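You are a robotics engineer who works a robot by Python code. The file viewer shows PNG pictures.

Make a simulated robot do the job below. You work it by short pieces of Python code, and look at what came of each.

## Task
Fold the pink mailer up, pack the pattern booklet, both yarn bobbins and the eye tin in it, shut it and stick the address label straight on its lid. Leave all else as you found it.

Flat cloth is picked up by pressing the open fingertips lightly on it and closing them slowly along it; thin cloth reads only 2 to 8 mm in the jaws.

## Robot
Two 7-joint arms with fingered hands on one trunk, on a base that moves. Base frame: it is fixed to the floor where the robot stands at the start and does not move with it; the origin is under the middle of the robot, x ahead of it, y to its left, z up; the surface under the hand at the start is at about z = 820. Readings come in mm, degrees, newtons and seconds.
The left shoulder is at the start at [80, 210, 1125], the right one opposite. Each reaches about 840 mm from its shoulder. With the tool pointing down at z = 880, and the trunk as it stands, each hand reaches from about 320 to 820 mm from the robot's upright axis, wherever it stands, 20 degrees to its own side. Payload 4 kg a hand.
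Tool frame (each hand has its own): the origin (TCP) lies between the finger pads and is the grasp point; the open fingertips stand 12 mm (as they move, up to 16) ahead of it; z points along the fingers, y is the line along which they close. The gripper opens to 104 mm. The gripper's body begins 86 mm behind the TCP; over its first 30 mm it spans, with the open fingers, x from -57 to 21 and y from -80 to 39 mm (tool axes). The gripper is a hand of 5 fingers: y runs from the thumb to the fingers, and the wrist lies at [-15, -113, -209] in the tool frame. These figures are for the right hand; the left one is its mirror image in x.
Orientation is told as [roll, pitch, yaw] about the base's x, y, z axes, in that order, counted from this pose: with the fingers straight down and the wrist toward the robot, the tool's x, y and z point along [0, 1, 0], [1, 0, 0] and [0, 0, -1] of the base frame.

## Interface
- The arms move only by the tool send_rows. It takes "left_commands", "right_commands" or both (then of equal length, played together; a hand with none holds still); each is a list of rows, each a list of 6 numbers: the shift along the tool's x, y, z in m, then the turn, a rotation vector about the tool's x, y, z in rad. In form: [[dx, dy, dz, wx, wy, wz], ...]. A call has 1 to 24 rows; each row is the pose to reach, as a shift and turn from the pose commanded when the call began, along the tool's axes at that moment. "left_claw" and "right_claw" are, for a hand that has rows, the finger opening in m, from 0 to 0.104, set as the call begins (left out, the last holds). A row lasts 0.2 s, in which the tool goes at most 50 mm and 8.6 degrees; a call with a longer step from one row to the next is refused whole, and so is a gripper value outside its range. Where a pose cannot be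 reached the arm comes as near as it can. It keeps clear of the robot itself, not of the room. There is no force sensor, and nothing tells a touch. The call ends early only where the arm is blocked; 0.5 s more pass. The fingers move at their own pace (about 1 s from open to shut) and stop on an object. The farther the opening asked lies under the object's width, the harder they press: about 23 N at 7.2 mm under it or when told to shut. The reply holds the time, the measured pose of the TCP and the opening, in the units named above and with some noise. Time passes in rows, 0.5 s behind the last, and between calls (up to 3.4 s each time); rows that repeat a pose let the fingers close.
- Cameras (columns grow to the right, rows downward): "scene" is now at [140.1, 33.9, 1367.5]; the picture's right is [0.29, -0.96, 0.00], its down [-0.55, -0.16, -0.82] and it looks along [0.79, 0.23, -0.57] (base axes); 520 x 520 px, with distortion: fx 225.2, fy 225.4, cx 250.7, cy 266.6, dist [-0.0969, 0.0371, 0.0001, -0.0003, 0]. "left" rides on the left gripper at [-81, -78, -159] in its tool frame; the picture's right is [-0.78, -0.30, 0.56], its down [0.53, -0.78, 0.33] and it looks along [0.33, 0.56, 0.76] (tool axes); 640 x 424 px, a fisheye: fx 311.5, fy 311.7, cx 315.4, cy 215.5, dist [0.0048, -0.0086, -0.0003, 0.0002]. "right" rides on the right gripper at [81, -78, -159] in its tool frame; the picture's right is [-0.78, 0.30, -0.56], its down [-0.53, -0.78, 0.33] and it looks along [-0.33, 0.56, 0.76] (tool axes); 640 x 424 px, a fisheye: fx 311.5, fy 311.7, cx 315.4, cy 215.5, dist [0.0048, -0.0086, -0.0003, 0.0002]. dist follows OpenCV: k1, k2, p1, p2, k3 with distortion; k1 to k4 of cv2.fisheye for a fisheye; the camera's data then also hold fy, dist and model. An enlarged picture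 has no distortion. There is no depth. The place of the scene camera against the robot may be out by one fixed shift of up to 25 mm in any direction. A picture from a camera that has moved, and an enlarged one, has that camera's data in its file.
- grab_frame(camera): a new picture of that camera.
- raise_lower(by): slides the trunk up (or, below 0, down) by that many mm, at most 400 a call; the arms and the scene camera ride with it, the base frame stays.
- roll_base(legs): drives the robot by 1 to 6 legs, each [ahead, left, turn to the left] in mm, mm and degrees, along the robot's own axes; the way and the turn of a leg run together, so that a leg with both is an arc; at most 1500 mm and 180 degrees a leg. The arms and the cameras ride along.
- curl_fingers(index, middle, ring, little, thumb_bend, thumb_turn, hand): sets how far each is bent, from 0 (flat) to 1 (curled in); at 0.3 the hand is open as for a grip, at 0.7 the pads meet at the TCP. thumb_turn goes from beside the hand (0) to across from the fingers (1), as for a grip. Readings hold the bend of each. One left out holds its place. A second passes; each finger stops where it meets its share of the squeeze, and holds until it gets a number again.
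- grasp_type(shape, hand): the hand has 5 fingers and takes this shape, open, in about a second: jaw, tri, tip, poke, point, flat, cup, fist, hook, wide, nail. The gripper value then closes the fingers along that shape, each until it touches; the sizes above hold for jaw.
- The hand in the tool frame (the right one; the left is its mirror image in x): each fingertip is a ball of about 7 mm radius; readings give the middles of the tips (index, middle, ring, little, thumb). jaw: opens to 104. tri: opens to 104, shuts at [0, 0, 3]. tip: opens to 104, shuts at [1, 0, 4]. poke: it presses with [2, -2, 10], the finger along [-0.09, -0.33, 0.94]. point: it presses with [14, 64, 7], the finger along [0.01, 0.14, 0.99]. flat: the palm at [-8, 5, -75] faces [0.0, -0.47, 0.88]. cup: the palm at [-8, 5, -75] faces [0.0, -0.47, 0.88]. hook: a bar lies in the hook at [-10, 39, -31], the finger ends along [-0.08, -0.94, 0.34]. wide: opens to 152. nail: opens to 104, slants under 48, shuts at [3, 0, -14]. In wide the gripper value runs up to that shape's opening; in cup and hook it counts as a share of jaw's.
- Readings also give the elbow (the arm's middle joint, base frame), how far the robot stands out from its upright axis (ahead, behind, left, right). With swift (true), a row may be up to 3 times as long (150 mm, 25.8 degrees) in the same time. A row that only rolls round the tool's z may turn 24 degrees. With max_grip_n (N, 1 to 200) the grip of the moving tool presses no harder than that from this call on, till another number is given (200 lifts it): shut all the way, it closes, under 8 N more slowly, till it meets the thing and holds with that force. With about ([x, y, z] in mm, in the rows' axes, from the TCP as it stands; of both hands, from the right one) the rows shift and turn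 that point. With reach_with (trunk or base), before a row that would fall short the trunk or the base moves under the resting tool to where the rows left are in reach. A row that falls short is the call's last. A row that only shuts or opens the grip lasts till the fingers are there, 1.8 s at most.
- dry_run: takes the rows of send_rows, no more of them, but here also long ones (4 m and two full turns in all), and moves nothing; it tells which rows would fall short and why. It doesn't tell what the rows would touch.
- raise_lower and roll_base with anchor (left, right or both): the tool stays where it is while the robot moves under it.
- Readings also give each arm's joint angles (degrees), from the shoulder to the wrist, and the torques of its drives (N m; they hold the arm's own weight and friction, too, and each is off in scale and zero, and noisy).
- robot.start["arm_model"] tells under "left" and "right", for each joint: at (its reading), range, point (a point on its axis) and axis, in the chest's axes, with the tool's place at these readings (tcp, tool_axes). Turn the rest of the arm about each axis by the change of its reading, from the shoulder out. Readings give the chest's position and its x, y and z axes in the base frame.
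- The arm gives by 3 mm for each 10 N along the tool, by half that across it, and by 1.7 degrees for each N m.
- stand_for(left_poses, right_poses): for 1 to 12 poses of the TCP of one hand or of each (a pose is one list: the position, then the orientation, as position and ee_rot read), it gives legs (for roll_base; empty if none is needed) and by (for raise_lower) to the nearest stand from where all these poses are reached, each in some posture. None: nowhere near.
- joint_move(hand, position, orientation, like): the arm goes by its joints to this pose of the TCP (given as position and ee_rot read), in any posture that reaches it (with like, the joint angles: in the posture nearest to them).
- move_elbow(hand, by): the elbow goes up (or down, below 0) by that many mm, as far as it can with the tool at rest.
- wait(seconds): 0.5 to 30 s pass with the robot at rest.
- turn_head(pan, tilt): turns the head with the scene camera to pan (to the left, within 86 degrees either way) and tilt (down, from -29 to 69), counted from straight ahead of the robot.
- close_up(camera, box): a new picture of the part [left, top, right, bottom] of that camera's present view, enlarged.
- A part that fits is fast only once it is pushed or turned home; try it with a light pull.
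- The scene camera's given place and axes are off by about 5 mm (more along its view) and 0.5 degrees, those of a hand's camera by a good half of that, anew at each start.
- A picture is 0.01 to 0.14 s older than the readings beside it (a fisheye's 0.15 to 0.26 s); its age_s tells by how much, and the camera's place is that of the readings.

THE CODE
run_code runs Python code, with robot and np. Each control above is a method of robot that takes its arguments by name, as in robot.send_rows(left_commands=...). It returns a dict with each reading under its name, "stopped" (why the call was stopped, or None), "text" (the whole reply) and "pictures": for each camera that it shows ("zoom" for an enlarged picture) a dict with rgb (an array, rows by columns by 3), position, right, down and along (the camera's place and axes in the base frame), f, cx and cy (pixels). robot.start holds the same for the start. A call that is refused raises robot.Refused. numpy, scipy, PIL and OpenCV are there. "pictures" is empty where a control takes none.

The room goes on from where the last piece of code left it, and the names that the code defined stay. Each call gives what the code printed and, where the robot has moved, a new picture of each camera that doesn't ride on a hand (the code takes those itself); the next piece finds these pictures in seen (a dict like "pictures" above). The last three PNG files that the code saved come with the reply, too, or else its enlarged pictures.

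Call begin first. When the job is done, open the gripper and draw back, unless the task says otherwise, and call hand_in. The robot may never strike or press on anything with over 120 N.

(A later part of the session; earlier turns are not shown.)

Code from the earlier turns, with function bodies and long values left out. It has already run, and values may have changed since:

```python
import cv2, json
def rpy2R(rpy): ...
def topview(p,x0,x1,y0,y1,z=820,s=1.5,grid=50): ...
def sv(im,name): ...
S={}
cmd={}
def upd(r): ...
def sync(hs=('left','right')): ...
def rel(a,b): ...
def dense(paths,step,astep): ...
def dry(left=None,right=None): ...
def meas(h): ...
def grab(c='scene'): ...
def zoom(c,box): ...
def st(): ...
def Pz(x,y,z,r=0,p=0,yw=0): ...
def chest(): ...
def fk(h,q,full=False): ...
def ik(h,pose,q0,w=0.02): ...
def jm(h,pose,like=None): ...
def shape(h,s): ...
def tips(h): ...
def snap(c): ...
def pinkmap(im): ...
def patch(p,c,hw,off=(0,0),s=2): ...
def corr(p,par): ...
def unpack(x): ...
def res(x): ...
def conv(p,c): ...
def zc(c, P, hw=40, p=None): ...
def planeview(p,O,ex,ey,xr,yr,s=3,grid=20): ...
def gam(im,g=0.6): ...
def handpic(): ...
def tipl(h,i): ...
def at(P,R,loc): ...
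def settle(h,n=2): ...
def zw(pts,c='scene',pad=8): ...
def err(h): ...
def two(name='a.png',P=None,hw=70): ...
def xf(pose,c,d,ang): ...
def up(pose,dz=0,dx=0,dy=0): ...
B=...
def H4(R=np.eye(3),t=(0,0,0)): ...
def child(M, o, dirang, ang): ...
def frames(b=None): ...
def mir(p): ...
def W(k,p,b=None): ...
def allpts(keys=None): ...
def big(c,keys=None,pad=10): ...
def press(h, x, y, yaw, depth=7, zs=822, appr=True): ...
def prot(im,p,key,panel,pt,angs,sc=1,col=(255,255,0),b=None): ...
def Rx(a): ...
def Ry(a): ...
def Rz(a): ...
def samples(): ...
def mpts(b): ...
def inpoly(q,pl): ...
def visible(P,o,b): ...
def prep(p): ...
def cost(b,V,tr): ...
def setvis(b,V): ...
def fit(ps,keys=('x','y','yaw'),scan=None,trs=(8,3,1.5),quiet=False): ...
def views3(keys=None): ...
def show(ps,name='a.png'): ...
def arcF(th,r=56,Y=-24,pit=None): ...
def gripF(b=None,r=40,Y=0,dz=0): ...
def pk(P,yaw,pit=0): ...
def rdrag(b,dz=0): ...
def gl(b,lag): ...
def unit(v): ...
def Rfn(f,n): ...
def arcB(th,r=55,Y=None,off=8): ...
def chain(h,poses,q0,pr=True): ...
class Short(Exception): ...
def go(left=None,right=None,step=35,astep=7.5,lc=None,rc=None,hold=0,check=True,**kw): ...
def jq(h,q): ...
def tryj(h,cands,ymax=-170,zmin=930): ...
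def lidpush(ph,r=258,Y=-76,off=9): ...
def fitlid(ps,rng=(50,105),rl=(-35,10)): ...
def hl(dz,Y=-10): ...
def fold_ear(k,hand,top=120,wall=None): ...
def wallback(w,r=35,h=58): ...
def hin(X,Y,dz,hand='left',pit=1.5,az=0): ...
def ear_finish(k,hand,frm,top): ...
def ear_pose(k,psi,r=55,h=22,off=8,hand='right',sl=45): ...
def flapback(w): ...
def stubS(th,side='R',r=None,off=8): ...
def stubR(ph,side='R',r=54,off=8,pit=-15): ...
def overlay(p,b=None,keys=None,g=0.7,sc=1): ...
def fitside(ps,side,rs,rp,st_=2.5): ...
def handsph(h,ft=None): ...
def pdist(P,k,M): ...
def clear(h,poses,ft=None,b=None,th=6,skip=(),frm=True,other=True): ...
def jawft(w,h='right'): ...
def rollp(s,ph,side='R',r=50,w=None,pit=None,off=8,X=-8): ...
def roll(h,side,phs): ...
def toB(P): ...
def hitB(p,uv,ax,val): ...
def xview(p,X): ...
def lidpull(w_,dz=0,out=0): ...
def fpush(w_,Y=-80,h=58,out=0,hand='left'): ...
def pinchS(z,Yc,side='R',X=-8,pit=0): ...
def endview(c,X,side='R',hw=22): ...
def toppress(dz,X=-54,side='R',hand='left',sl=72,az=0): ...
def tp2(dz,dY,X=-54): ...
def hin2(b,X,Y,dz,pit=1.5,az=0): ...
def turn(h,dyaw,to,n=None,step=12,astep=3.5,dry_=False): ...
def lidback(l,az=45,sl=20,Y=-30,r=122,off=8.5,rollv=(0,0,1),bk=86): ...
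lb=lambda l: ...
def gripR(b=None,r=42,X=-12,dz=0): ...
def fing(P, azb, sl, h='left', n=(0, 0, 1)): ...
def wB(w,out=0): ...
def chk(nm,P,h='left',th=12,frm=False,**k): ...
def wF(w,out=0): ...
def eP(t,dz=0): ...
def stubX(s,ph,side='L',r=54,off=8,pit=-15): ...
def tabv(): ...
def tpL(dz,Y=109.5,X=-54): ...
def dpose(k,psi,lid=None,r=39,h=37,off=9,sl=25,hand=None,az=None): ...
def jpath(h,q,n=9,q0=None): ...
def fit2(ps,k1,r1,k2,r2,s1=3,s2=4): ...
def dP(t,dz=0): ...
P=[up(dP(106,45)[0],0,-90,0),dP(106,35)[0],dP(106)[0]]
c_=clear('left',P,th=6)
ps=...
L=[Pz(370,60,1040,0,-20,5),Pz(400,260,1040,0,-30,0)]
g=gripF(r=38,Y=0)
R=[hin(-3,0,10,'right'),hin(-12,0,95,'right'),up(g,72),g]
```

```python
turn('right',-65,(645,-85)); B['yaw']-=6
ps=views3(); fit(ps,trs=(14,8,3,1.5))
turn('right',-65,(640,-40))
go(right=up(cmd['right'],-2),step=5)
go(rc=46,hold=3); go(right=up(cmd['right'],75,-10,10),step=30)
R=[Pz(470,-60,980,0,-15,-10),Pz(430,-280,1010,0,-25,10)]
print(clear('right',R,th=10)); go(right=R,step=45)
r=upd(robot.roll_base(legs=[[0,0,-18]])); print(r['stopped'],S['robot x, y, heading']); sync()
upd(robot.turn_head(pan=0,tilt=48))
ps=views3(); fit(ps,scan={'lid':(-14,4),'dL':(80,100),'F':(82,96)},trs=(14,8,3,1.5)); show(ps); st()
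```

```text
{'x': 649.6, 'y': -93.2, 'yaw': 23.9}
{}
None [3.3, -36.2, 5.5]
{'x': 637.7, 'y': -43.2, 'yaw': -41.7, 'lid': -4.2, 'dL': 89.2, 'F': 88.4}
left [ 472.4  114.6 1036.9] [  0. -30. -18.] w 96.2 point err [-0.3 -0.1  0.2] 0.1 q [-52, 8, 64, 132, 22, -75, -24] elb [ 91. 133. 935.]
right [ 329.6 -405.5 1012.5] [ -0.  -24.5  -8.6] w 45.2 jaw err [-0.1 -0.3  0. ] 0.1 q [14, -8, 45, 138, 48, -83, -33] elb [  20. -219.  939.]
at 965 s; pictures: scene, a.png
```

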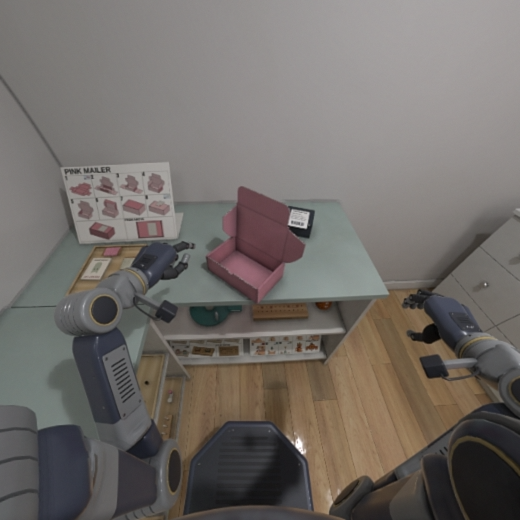

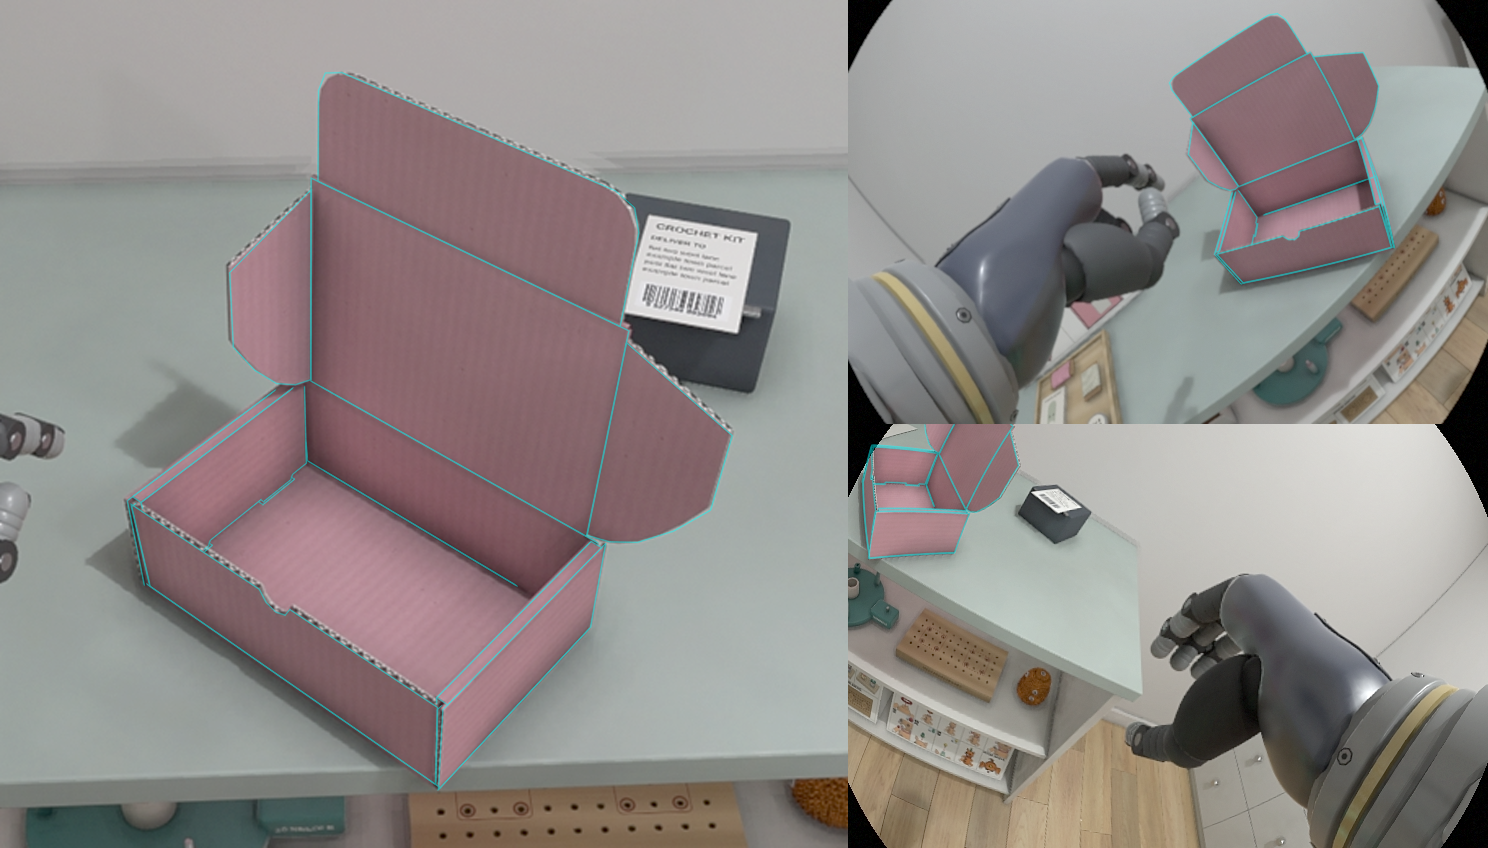

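```python
shape('left','jaw'); shape('right','point'); go(lc=50,rc=0,hold=2)
L=[hin(-40,5,110),hin(-8,5,95),hin(-3,5,0)]
print(clear('left',L,th=8)); print(dry(left=L)[:150])
go(left=L,step=30); go(left=hin(-3,5,-12),step=5,hold=1)
PT=np.array(S['right_fingertips'][0]); print(PT)
ps=views3(); fit(ps,scan={'lid':(-14,4)})
d0=dpose('dR',-14)[0]
A=[up(d0,50,-120,-120),up(d0,0,0,-40),d0]
print(clear('right',A,th=12)); print(dry(right=A+[dpose('dR',t)[0] for t in (0,30,60,90,115,137)])[:300])
chk('dR',[dpose('dR',t) for t in (0,30,60,90,115,137)],h='right',th=12); st()
```

```text
{'base': (0, 'tip1', 2), 'table': (2, 'tip1', 2)}
every row is in reach
left fingertips at the last pose, as now bent (base frame): [[660.0, 29.0, 830.0], [670.0, 43.0, 830.0], [680.0, 55.0, 833.0], [
[14.7 61.9 -0.7]
{'x': 638.5, 'y': -43.9, 'yaw': -41.8, 'lid': -3.8}
{'dR': (10, 'tip0', 2)}
right hand would fall short: row 2, 3, 4 (row 2: joint 4 at its end (1 is at the shoulder); short by 76.0 mm and 0.0 degrees; another posture of the arm reaches the last pose; with reach_with the robot looks for a place from which the rows are in reach)
right fingertips at the last pose, as now bent
dR {'dR': (1, 'tip0', 3)} right hand would fall short: row 1 (row 1: joint 4 at its end (1 is at the shoulder); short by 12.0 mm and 3.0 degrees; another posture of the arm rea
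left [641.3 -39.2 834.9] [  0.   -0.2 -41.7] w 48.8 jaw err [ 2.5 -1.8 12.9] 1.7 q [-29, 49, 41, 49, -4, -62, -47] elb [ 266.   47. 1027.]
right [ 329.1 -405.9 1013.1] [  0.1 -24.5  -8.6] w 0.0 point err [-0.6 -0.6  0.6] 0.0 q [14, -8, 44, 138, 48, -83, -34] elb [  20. -220.  939.]
at 974 s; pictures: scene, 1569_zoom.png
```

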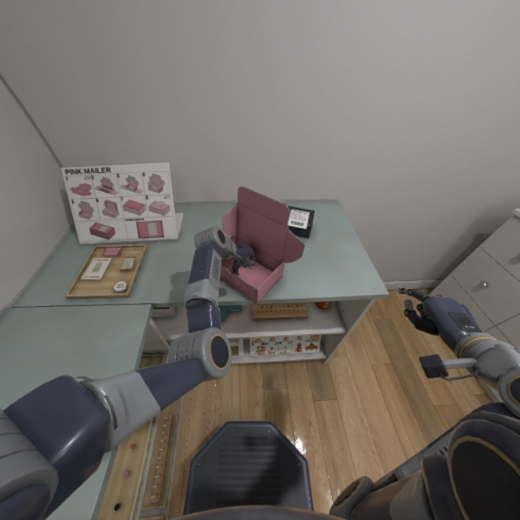

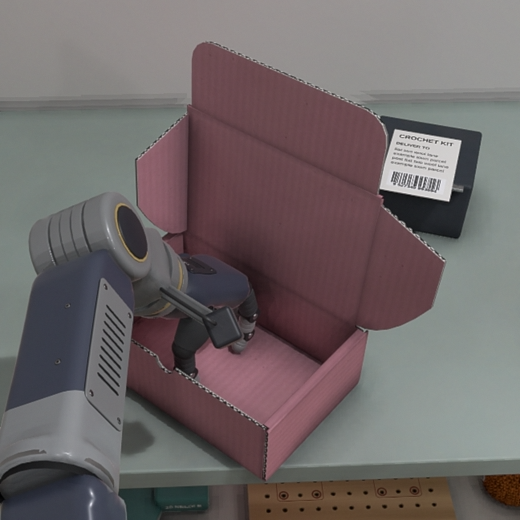

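```python
c0=cmd['left']
go(left=hin(-3,5,5),step=8)
r=upd(robot.roll_base(legs=[[100,0,0]],anchor='left')); print(r['stopped'],S['robot x, y, heading']); sync(['right'])
go(left=hin(-3,5,-12),step=5,hold=1)
upd(robot.turn_head(pan=0,tilt=52))
ps=views3(); fit(ps,scan={'lid':(-14,4)})
d0=dpose('dR',-14)[0]
A=[up(d0,50,-120,-120),up(d0,0,0,-40),d0]
print(clear('right',A,th=12)); print(dry(right=A+[dpose('dR',t)[0] for t in (0,30,60,90,115,137)])[:300]); st(); show(ps)
```

```text
None [100.6, -25.4, 5.0]
{'x': 638.0, 'y': -43.6, 'yaw': -41.6, 'lid': -4.1}
{'dR': (10, 'tip0', 2)}
every row is in reach
right fingertips at the last pose, as now bent (base frame): [[626.0, -43.0, 933.0], [600.0, -131.0, 936.0], [609.0, -144.0, 938.0], [618.0, -152.0, 941.0], [601.0, -76.0, 936.0]]
left [639.7 -42.5 834.5] [  0.2   0.  -41.9] w 50.1 jaw err [ 0.2 -4.4 12.5] 1.5 q [-44, 31, 44, 78, 2, -72, -41] elb [276.  52. 973.]
right [ 424.3 -410.1 1014.3] [  0.1 -24.6  -8.8] w 0.0 point err [-4.   2.   2.5] 0.1 q [14, -8, 45, 138, 48, -83, -33] elb [ 119. -226.  941.]
at 980 s; pictures: scene, a.png
```

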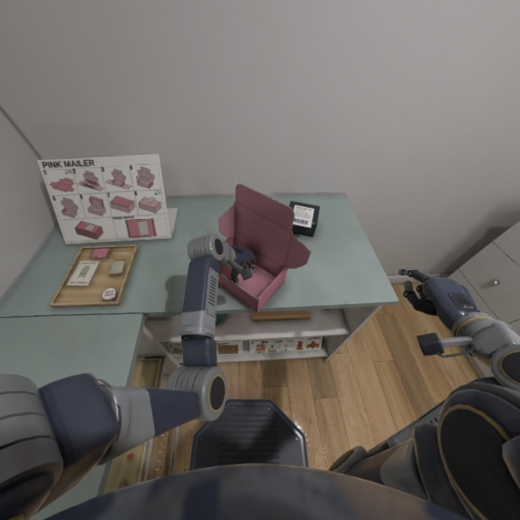

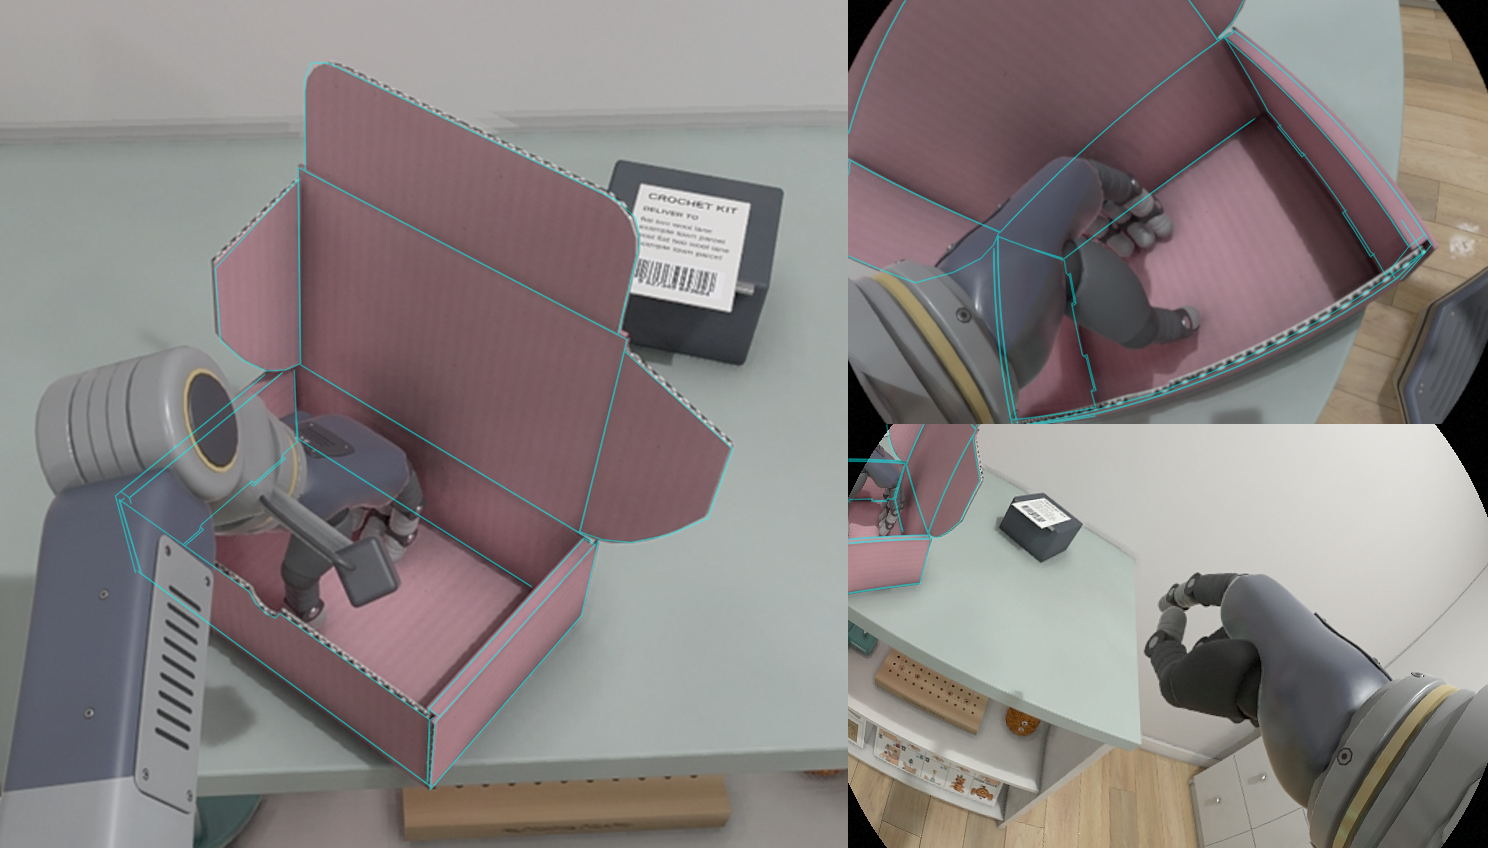

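```python
upd(robot.wait(seconds=0.5)); sync(['right'])
go(right=A,step=35,hold=1)
go(right=[dpose('dR',t,lid=-4+t*0.1)[0] for t in np.arange(-5,46,10)],step=6,hold=1)
ps=views3(); fit2(ps,'lid',(-10,20),'dR',(20,62)); show(ps,'b.png')
if B['dR']>34:
    go(right=[dpose('dR',t,lid=1,r=38,h=39)[0] for t in np.arange(55,101,9)],step=6,hold=1)
    ps=views3(); fit2(ps,'lid',(-14,14),'dR',(84,116)); show(ps); st()
```

```text
{'x': 638.7, 'y': -43.2, 'yaw': -42.1, 'lid': 7.3, 'dR': 37.9}
{'x': 638.4, 'y': -43.5, 'yaw': -42.5, 'lid': 2.0, 'dR': 109.3}
left [641.6 -44.2 833.1] [  0.2   0.  -41.9] w 50.4 jaw err [ 2.  -6.1 11.1] 1.5 q [-44, 31, 44, 78, 2, -72, -40] elb [275.  52. 973.]
right [ 579.6 -191.7  891.6] [ -0.2 -38.4  58.3] w 0.0 point err [ 1.5 -1.6 -2. ] 0.3 q [59, 16, -49, 84, 85, -73, -81] elb [ 187. -318.  943.]
at 992 s; pictures: scene, b.png, a.png
```

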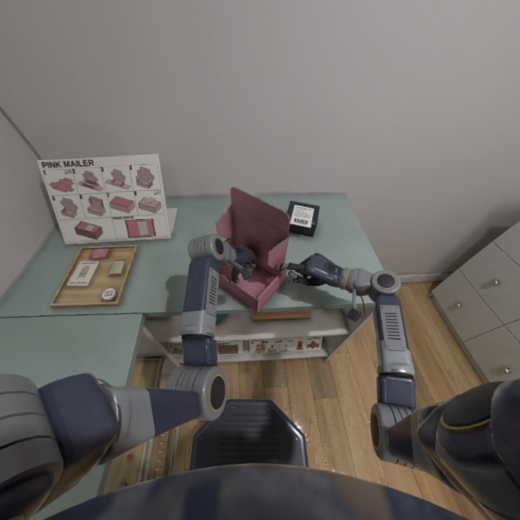

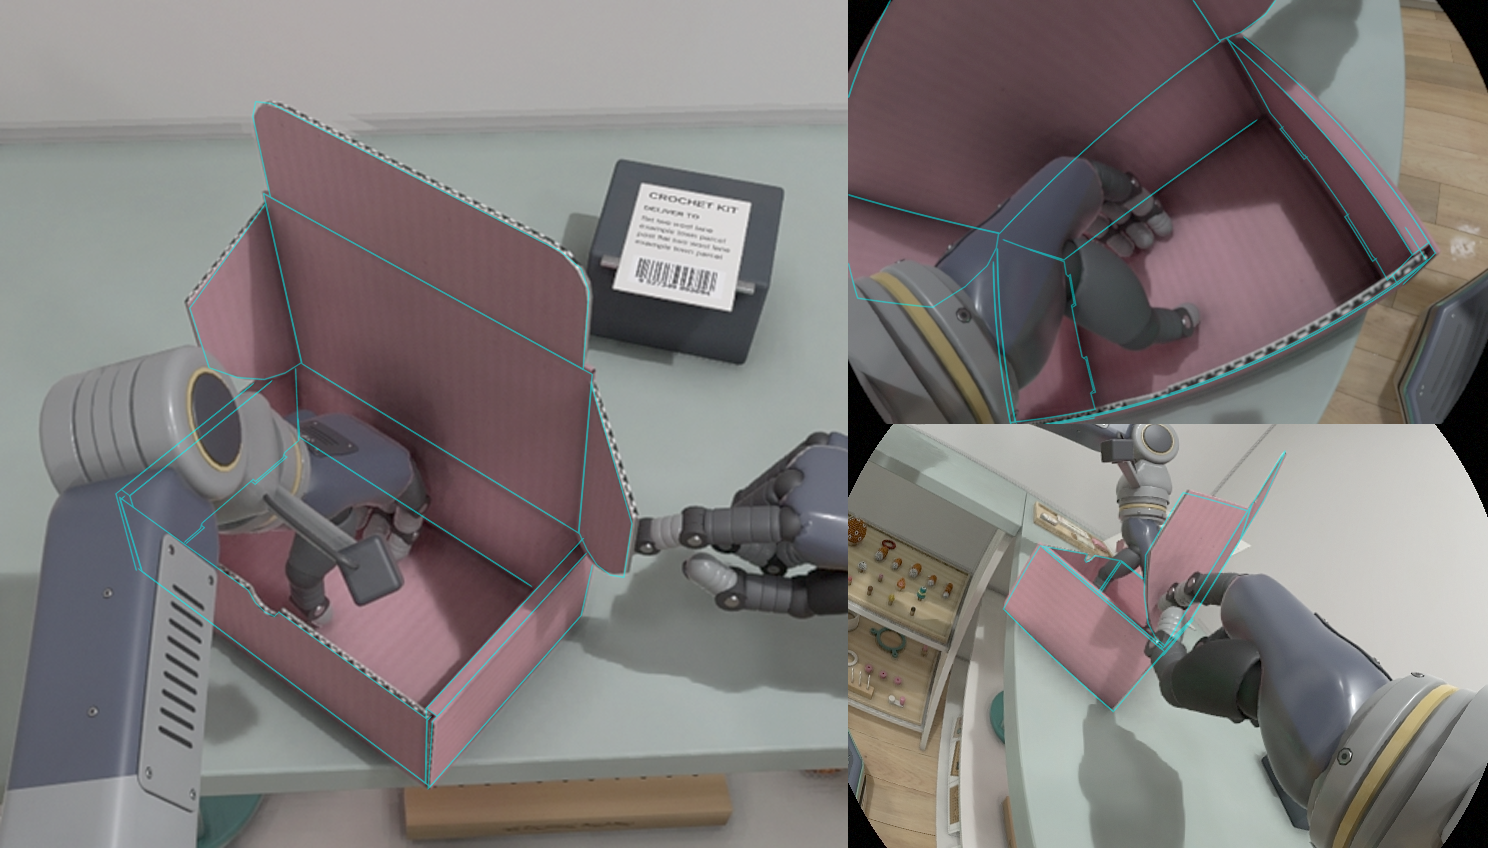

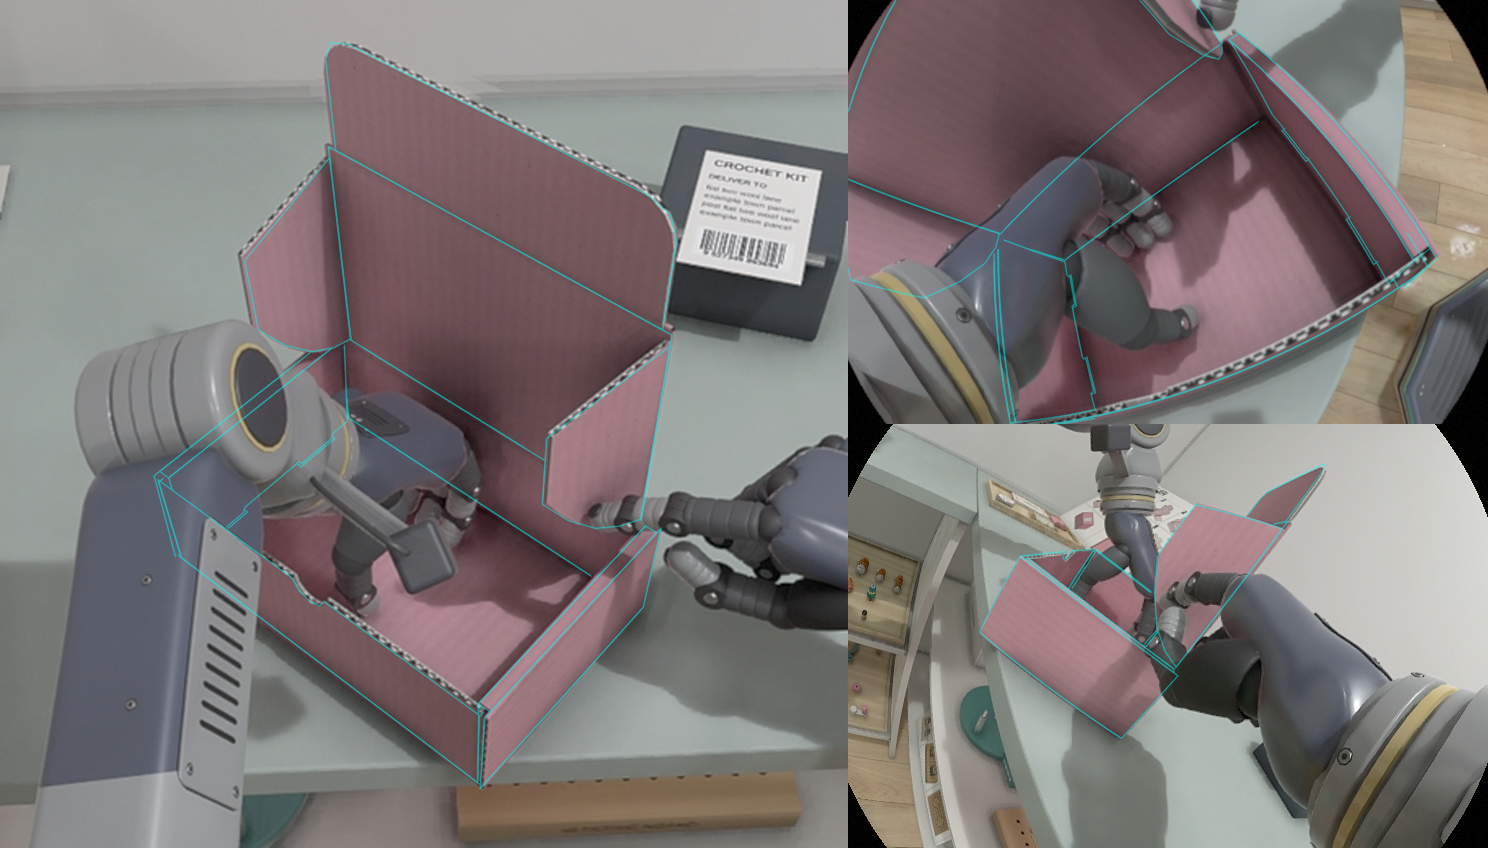

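```python
go(right=[dpose('dR',t,lid=1-(t-100)*0.17,r=38,h=39)[0] for t in np.arange(106,127,5)],step=5,hold=1)
ps=views3(); fit2(ps,'lid',(-20,4),'dR',(116,150)); t=126
while B['dR']<133 and t<140:
    t+=max(3,135-B['dR']); go(right=dpose('dR',t,lid=1-(t-100)*0.17,r=38,h=39)[0],step=3,hold=1)
    ps=views3(); fit2(ps,'lid',(-20,4),'dR',(116,150))
show(ps,'b.png')
go(right=[dpose('dR',t,lid=-4)[0] for t in (120,105,90,75,62)],step=12,hold=1)
v=frames()['base'][:3,1]*-50
go(right=up(cmd['right'],15,v[0],v[1]),step=25,hold=1)
ps=views3(); fit2(ps,'lid',(-20,8),'dR',(72,112)); show(ps)
```

```text
{'x': 638.1, 'y': -43.1, 'yaw': -42.0, 'lid': -1.8, 'dR': 131.4}
{'x': 638.4, 'y': -43.2, 'yaw': -41.9, 'lid': -1.9, 'dR': 137.1}
{'x': 637.9, 'y': -43.6, 'yaw': -41.9, 'lid': -3.3, 'dR': 93.7}
at 997 s; pictures: scene, b.png, a.png
```

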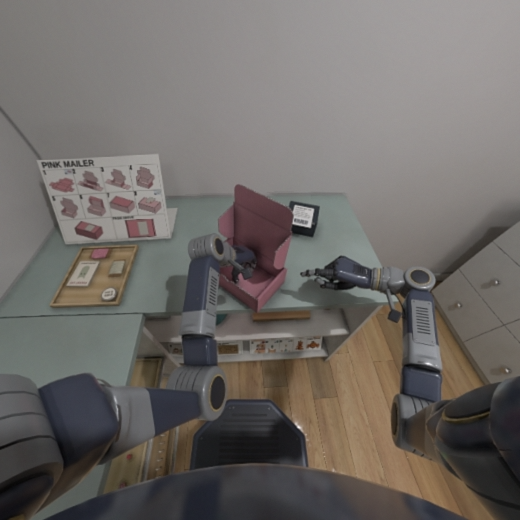

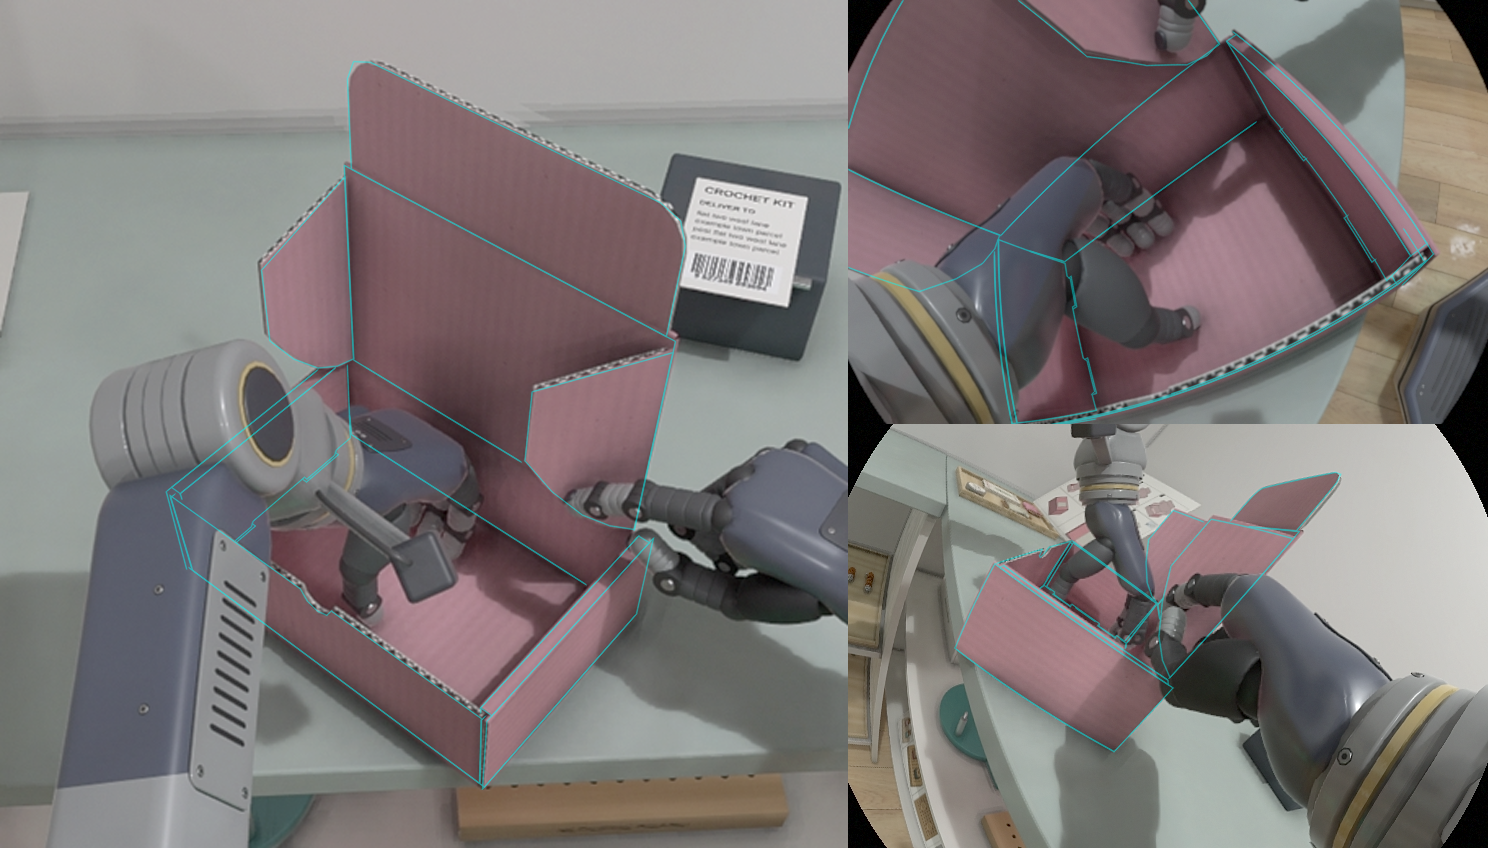

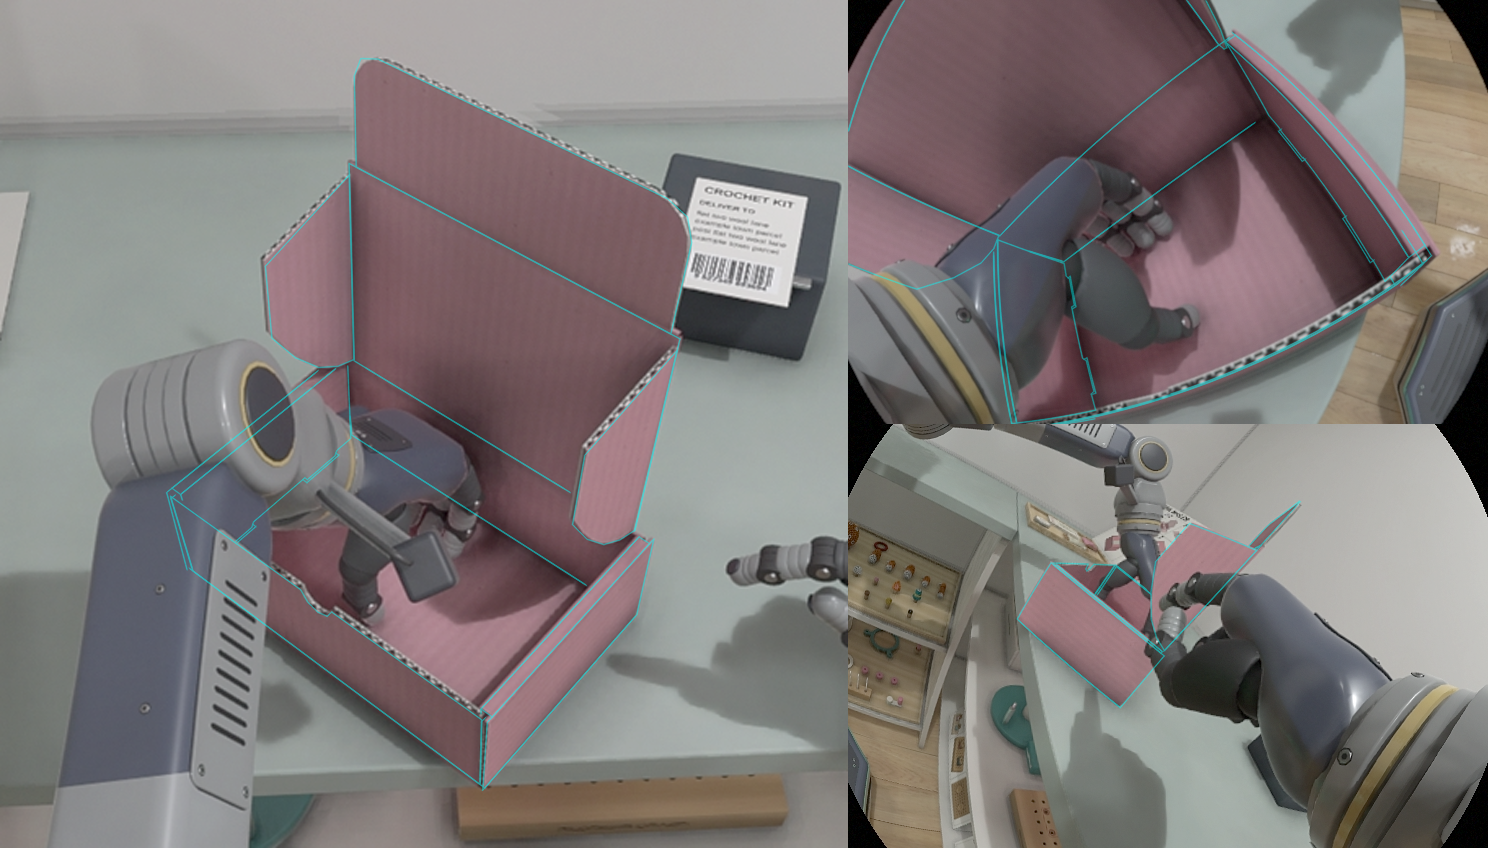

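```python
go(right=[up(cmd['right'],60,-80,-40)],step=40)
g=gripF(r=38,Y=-10)
L=[hin(-3,5,10),hin(-14,5,95),up(g,72),g]
print(clear('left',L,th=8)); print(dry(left=L)[:100])
go(left=L[:3],lc=46,step=25,hold=1); go(left=g,step=25,hold=1)
go(lc=0,hold=3,max_grip_n=200); go(left=up(cmd['left'],2),step=5)
print(turn('left',45,(635,10),dry_=True)[:100])
turn('left',45,(635,10)); B['yaw']+=5
go(left=up(cmd['left'],-2),step=5); go(lc=46,hold=3); go(left=up(cmd['left'],80),step=30,hold=1)
ps=views3(); fit(ps,scan={'lid':(-14,4),'F':(82,96),'Bk':(82,96)},trs=(14,8,3,1.5)); show(ps); st()
z=zw([(540,340,820),(800,340,820),(540,600,820),(800,600,840)]); sv(np.hstack([gam(z['rgb'],.8),cv2.resize(gam(topview(z,540,800,340,600,828,s=2,grid=50),.8),(520,520))]),'b.png')
```

```text
{'base': (-1, 'tip0', 0), 'table': (1, 'tip0', 0)}
every row is in reach
left fingertips at the last pose, as now bent (base frame): [[595.0, 53.0, 857
every row is in reach
left fingertips at the last pose, as now bent (base frame): [[565.0, 68.0, 858
{'x': 631.7, 'y': 21.5, 'yaw': 13.2, 'lid': -1.6, 'F': 91.6, 'Bk': 90.3}
left [563.   -5.9 938.9] [ 0.  -1.6  2.8] w 45.4 jaw err [-0.4 -2.  -0.1] 0.3 q [-66, 24, 45, 110, -32, -88, 14] elb [214.  57. 953.]
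right [ 472.1 -295.8  965.9] [  0.4 -38.2  66.4] w 96.0 point err [ 7.3 -1.1 -3.5] 0.3 q [78, 20, -42, 94, 93, -106, -75] elb [ 170. -339.  949.]
at 1013 s; pictures: scene, a.png, b.png
```

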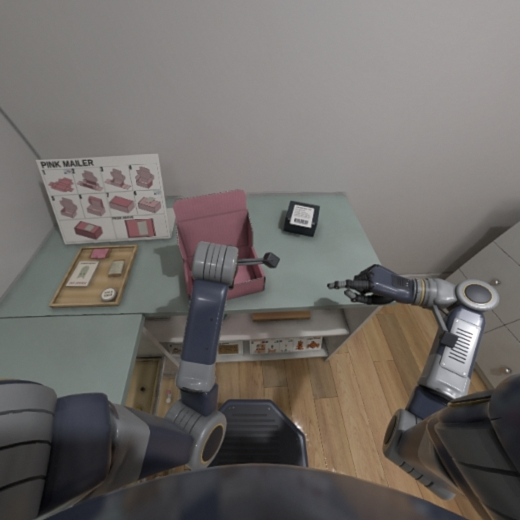

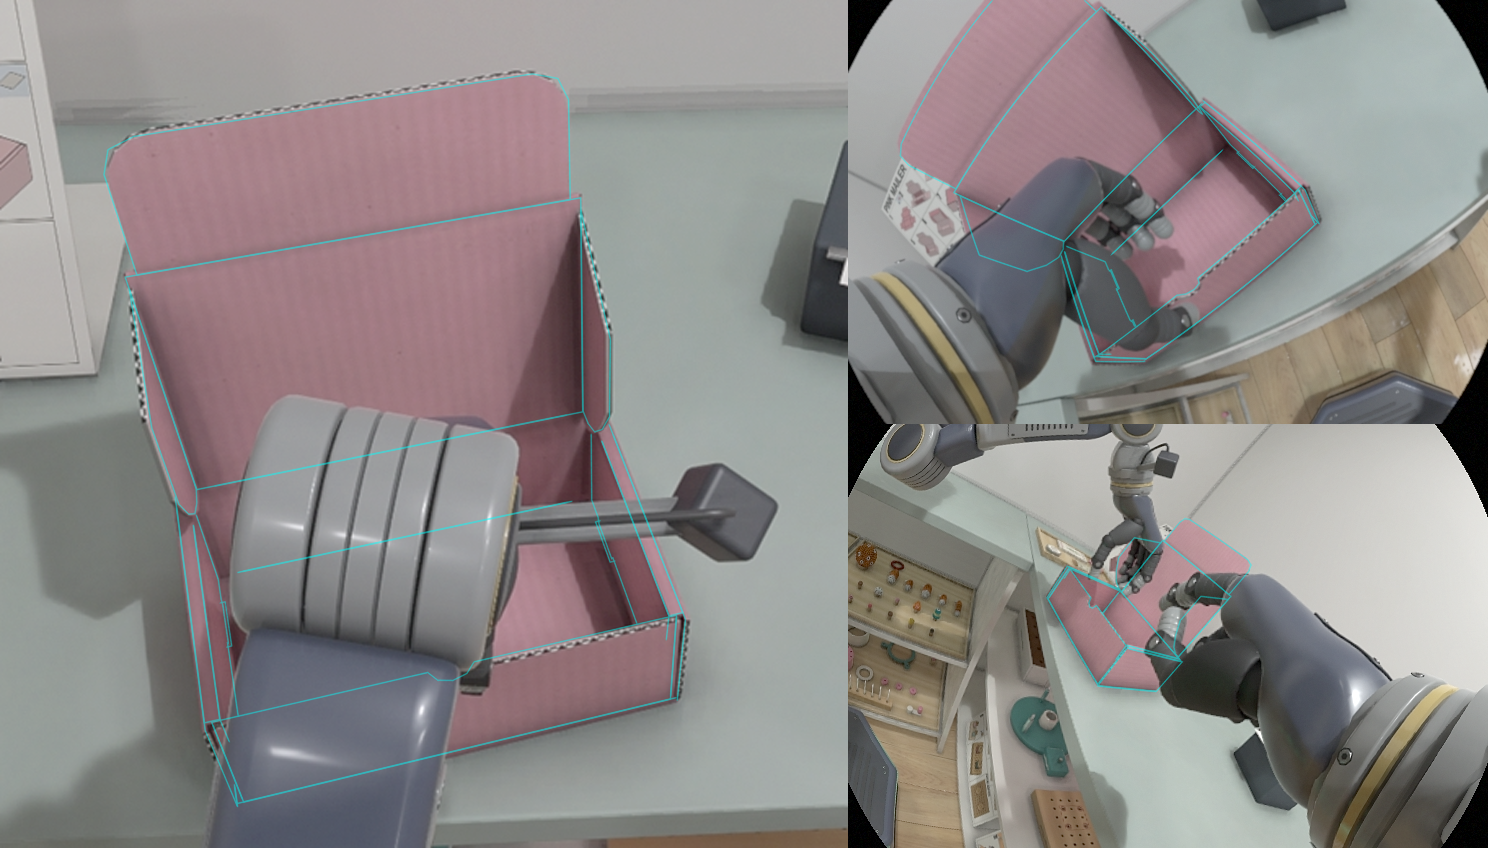

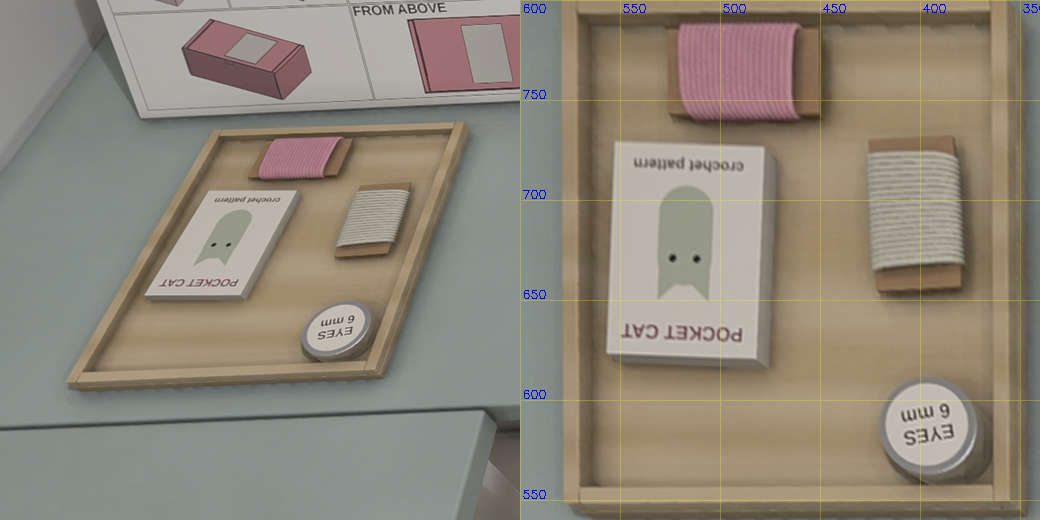

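```python
def tpin(psi,lid=-4,pit=None,Y=-40,r=56,az=8*0):
    b={**B,'tuck':psi,'lid':lid}; pit=np.interp(psi,[0,90],[-20,-62]) if pit is None else pit
    return at(W('tuck',(r,Y,0),b),Rz(B['yaw']+az)@rpy2R([0,pit,0]),(0,0,3.5)),b
def tth(psi,lid=-4,Y=-35,r=46,pit=-8,off=8,w=None):
    b={**B,'tuck':psi,'lid':lid}; P=W('tuck',(r,Y,-off),b); R=Rz(B['yaw'])@rpy2R([0,pit,0])
    n=frames(b)['lid'][:3,2]; O=W('lid',(0,0,-8.5),b)
    if w is None: w=float(np.clip(((O-P)@n)/(R[:,1]@n)-15.4,4,56)) if psi>85 else 56
    return at(P,R,(0,-w/2-7.7,3)),b,w
for az,X,Y in ((-45,-12,25),(-40,-15,30),(-55,-15,20)):
    L=[hin(X-20,Y+10,100,az=az),hin(X,Y,60,az=az),hin(X,Y,0,az=az)]
    print(az,clear('left',L,th=10,frm=False),dry(left=L)[:60].split('\n')[0])
shape('right','jaw'); go(right=Pz(480,-260,1080,0,-30,20),rc=40,step=40,hold=2); st()
P=[tpin(t) for t in (0,20,45,70,90)]
print(dry(right=[up(P[0][0],40)]+[p[0] for p in P])[:300])
Q2=[tth(t) for t in (50,70,90,110,130,150)]
print([round(q[2]) for q in Q2]); print(dry(right=[q[0] for q in Q2])[:300])
```

```text
-45 {'lid': (6, 'f3', 2), 'Bk': (6, 'f3', 2), 'base': (1, 'tip1', 2), 'table': (3, 'tip1', 2)} every row is in reach
-40 {'lid': (8, 'f3', 2), 'Bk': (8, 'f3', 2), 'base': (1, 'tip1', 2), 'table': (3, 'tip1', 2)} every row is in reach
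-55 {'base': (1, 'tip1', 2), 'table': (3, 'tip1', 2)} every row is in reach
left [562.4  -6.2 938.4] [ 0.  -1.6  2.8] w 45.4 jaw err [-0.9 -2.4 -0.6] 0.3 q [-67, 24, 45, 109, -32, -88, 14] elb [214.  57. 957.]
right [ 481.6 -262.7 1077. ] [  0.  -30.1  20.1] w 38.6 jaw err [ 1.6 -2.7 -3. ] 0.1 q [78, 10, -47, 142, 52, -88, -21] elb [ 160. -298.  939.]
every row is in reach
right fingertips at the last pose, as now bent (base frame): [[673.0, 90.0, 1058.0], [679.0, 74.0, 1058.0], [683.0, 57.0, 1060.0], [679.0, 40.0, 1068.0], [650.0, 75.0, 1010.0]]
[56, 56, 40, 40, 35, 24]
every row is in reach
right fingertips at the last pose, as now bent (base frame): [[724.0, 115.0, 1002.0], [730.0, 99.0, 1002.0], [737.0, 83.0, 1006.0], [743.0, 70.0, 1018.0], [676.0, 90.0, 995.0]]
at 1016 s; pictures: scene
```

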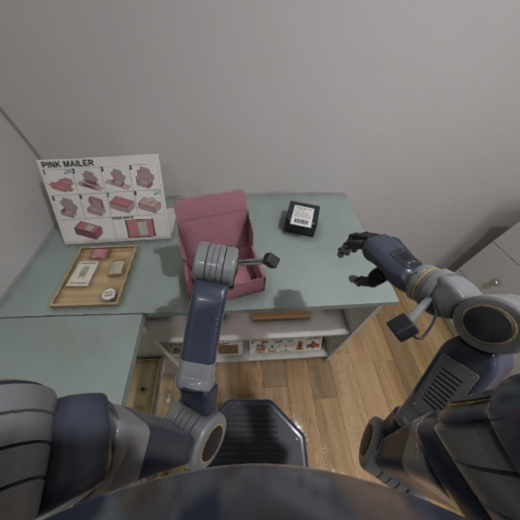

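```python
az,X,Y=-55,-17,22
L=[hin(X-25,Y+5,105,az=az),hin(X-5,Y,60,az=az),hin(X,Y,0,az=az)]
print(clear('left',L,th=8))
go(left=L,lc=50,step=25); go(left=hin(X,Y,-12,az=az),step=5,hold=1)
ps=views3(); fit(ps,scan={'lid':(-14,4),'tuck':(-8,8),'dL':(80,100),'dR':(80,100)}); show(ps); st()
P=[tpin(t) for t in (0,20,45,70,90)]
print(clear('right',[p[0] for p in P],ft=jawft(2),b=[p[1] for p in P],frm=False,th=15))
Q2=[tth(t) for t in (50,70,90,110,130,150)]
for q in Q2: print(clear('right',[q[0]],ft=jawft(q[2]),b=q[1],frm=False,th=15))
A=[up(P[0][0],60,-120,-80),up(P[0][0],45),P[0][0]]
print(clear('right',A,th=10)); print(dry(right=A+[p[0] for p in P])[:300])
```

```text
{'base': (1, 'tip1', 2), 'table': (3, 'tip1', 2)}
{'x': 631.0, 'y': 20.5, 'yaw': 13.6, 'lid': -2.2, 'tuck': -0.0, 'dL': 97.6, 'dR': 96.2}
left [610.5  36.8 835.4] [  0.1   0.  -41.9] w 46.8 jaw err [ 0.4 -2.2 13.4] 1.5 q [-42, 23, 50, 89, 10, -79, -49] elb [251.  79. 952.]
right [ 479.7 -261.4 1078.1] [ -0.  -30.2  20.1] w 38.6 jaw err [-0.3 -1.4 -1.9] 0.2 q [77, 11, -47, 141, 52, -88, -21] elb [ 160. -299.  933.]
{'tuck': (-8, 'tip4', 3), 'otherhand': (-2, 'cam', 4)}
{'tuck': (0, 'tip4', 0)}
{'tuck': (0, 'tip4', 0)}
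{'lid': (12, 'tip1', 0), 'tuck': (0, 'tip4', 0)}
{'lid': (1, 'tip1', 0), 'tuck': (0, 'tip4', 0)}
{'lid': (-2, 'tip3', 0), 'tuck': (-2, 'tip3', 0)}
{'lid': (-3, 'tip3', 0), 'tuck': (0, 'tip4', 0)}
{}
every row is in reach
right fingertips at the last pose, as now bent (base frame): [[673.0, 89.0, 1058.0], [679.0, 73.0, 1058.0], [682.0, 56.0, 1060.0], [679.0, 39.0, 1068.0], [650.0, 74.0, 1010.0]]
at 1020 s; pictures: scene, a.png
```

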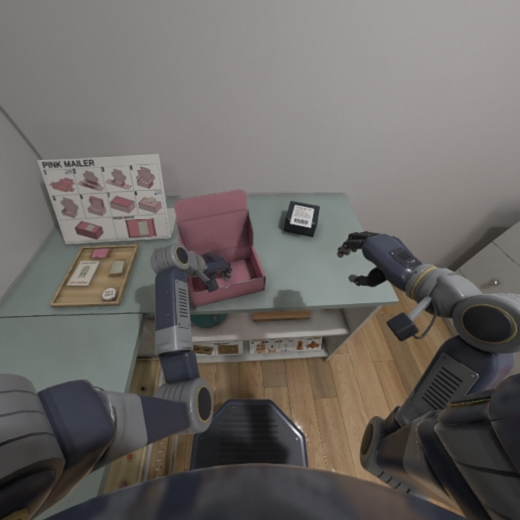

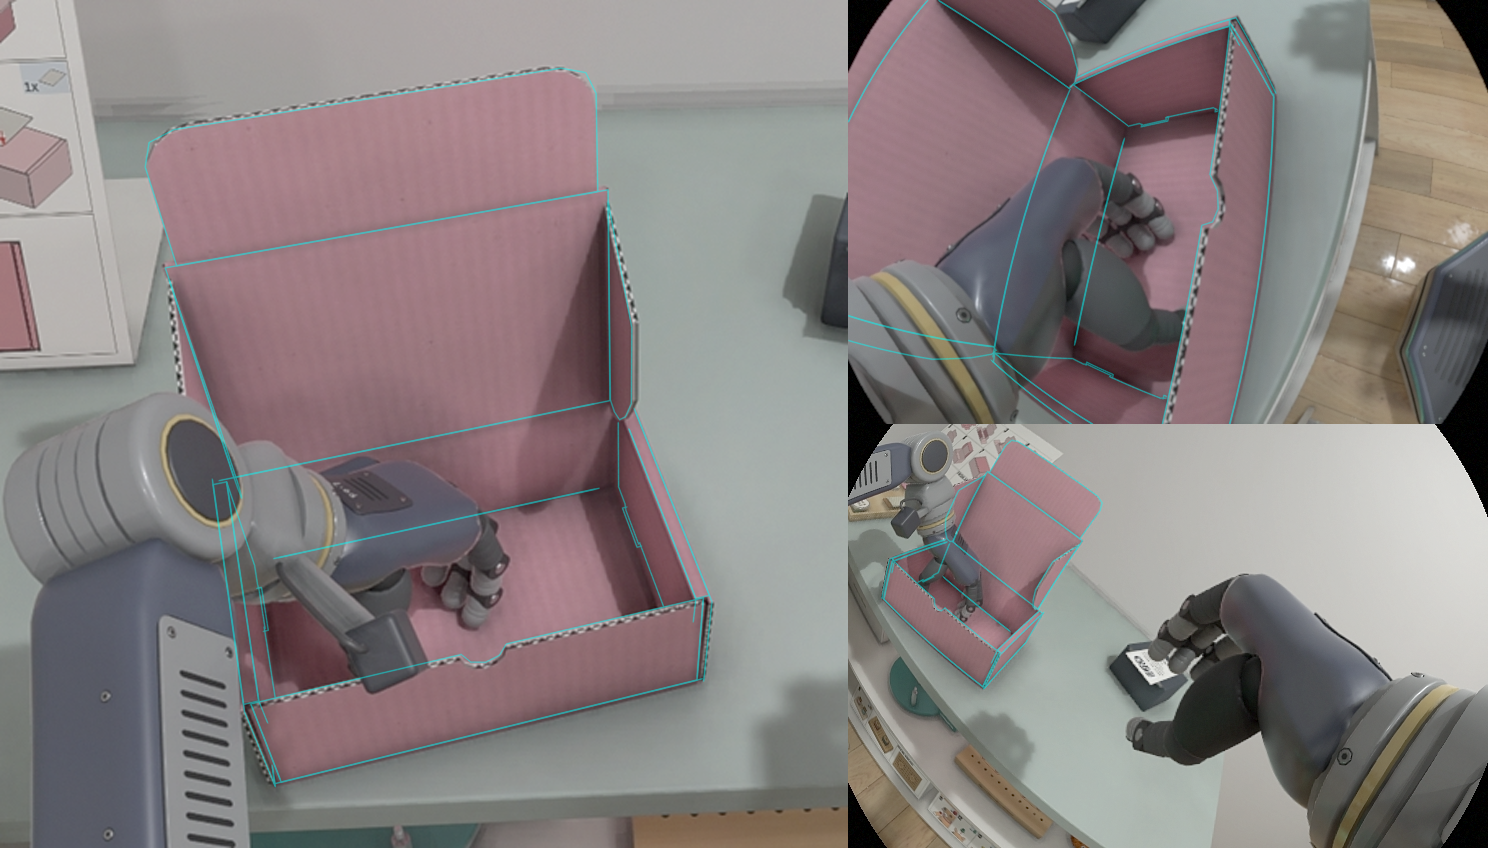

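```python
def tp(psi,lid=-4): return tpin(psi,lid,pit=np.interp(psi,[0,85],[-18,-55]),Y=-52)
P=[tp(t,-2.2) for t in (0,20,45,70,85)]
print(clear('right',[p[0] for p in P],ft=jawft(2),b=[p[1] for p in P],frm=False,th=15))
A=[up(P[0][0],60,-120,-80),up(P[0][0],45),P[0][0]]
go(right=A[:2],step=40); go(right=A[2],step=15,hold=1)
go(rc=0,hold=3,max_grip_n=200); print(S['right_grip_width'],np.round(err('right'),1))
go(right=[tp(t,-2.2)[0] for t in np.arange(7,36,7)],step=5,hold=1)
ps=views3(); fit2(ps,'lid',(-16,20),'tuck',(0,56)); show(ps); st()
```

```text
{'tuck': (-8, 'tip4', 3)}
0.1 [ 3.6 -1.3 -2.6]
{'x': 630.2, 'y': 20.2, 'yaw': 13.1, 'lid': 4.8, 'tuck': 9.9}
left [612.1  36.2 835.5] [  0.3  -0.2 -42. ] w 49.9 jaw err [ 2.  -2.9 13.5] 1.7 q [-42, 23, 50, 89, 10, -79, -49] elb [253.  80. 956.]
right [ 687.3  -22.4 1086. ] [ -0.2 -33.5  13.9] w 0.1 jaw err [ 2.3 -2.4  2.7] 0.4 q [11, 53, -60, 98, 0, -68, 47] elb [ 387. -326. 1047.]
at 1031 s; pictures: scene, a.png
```

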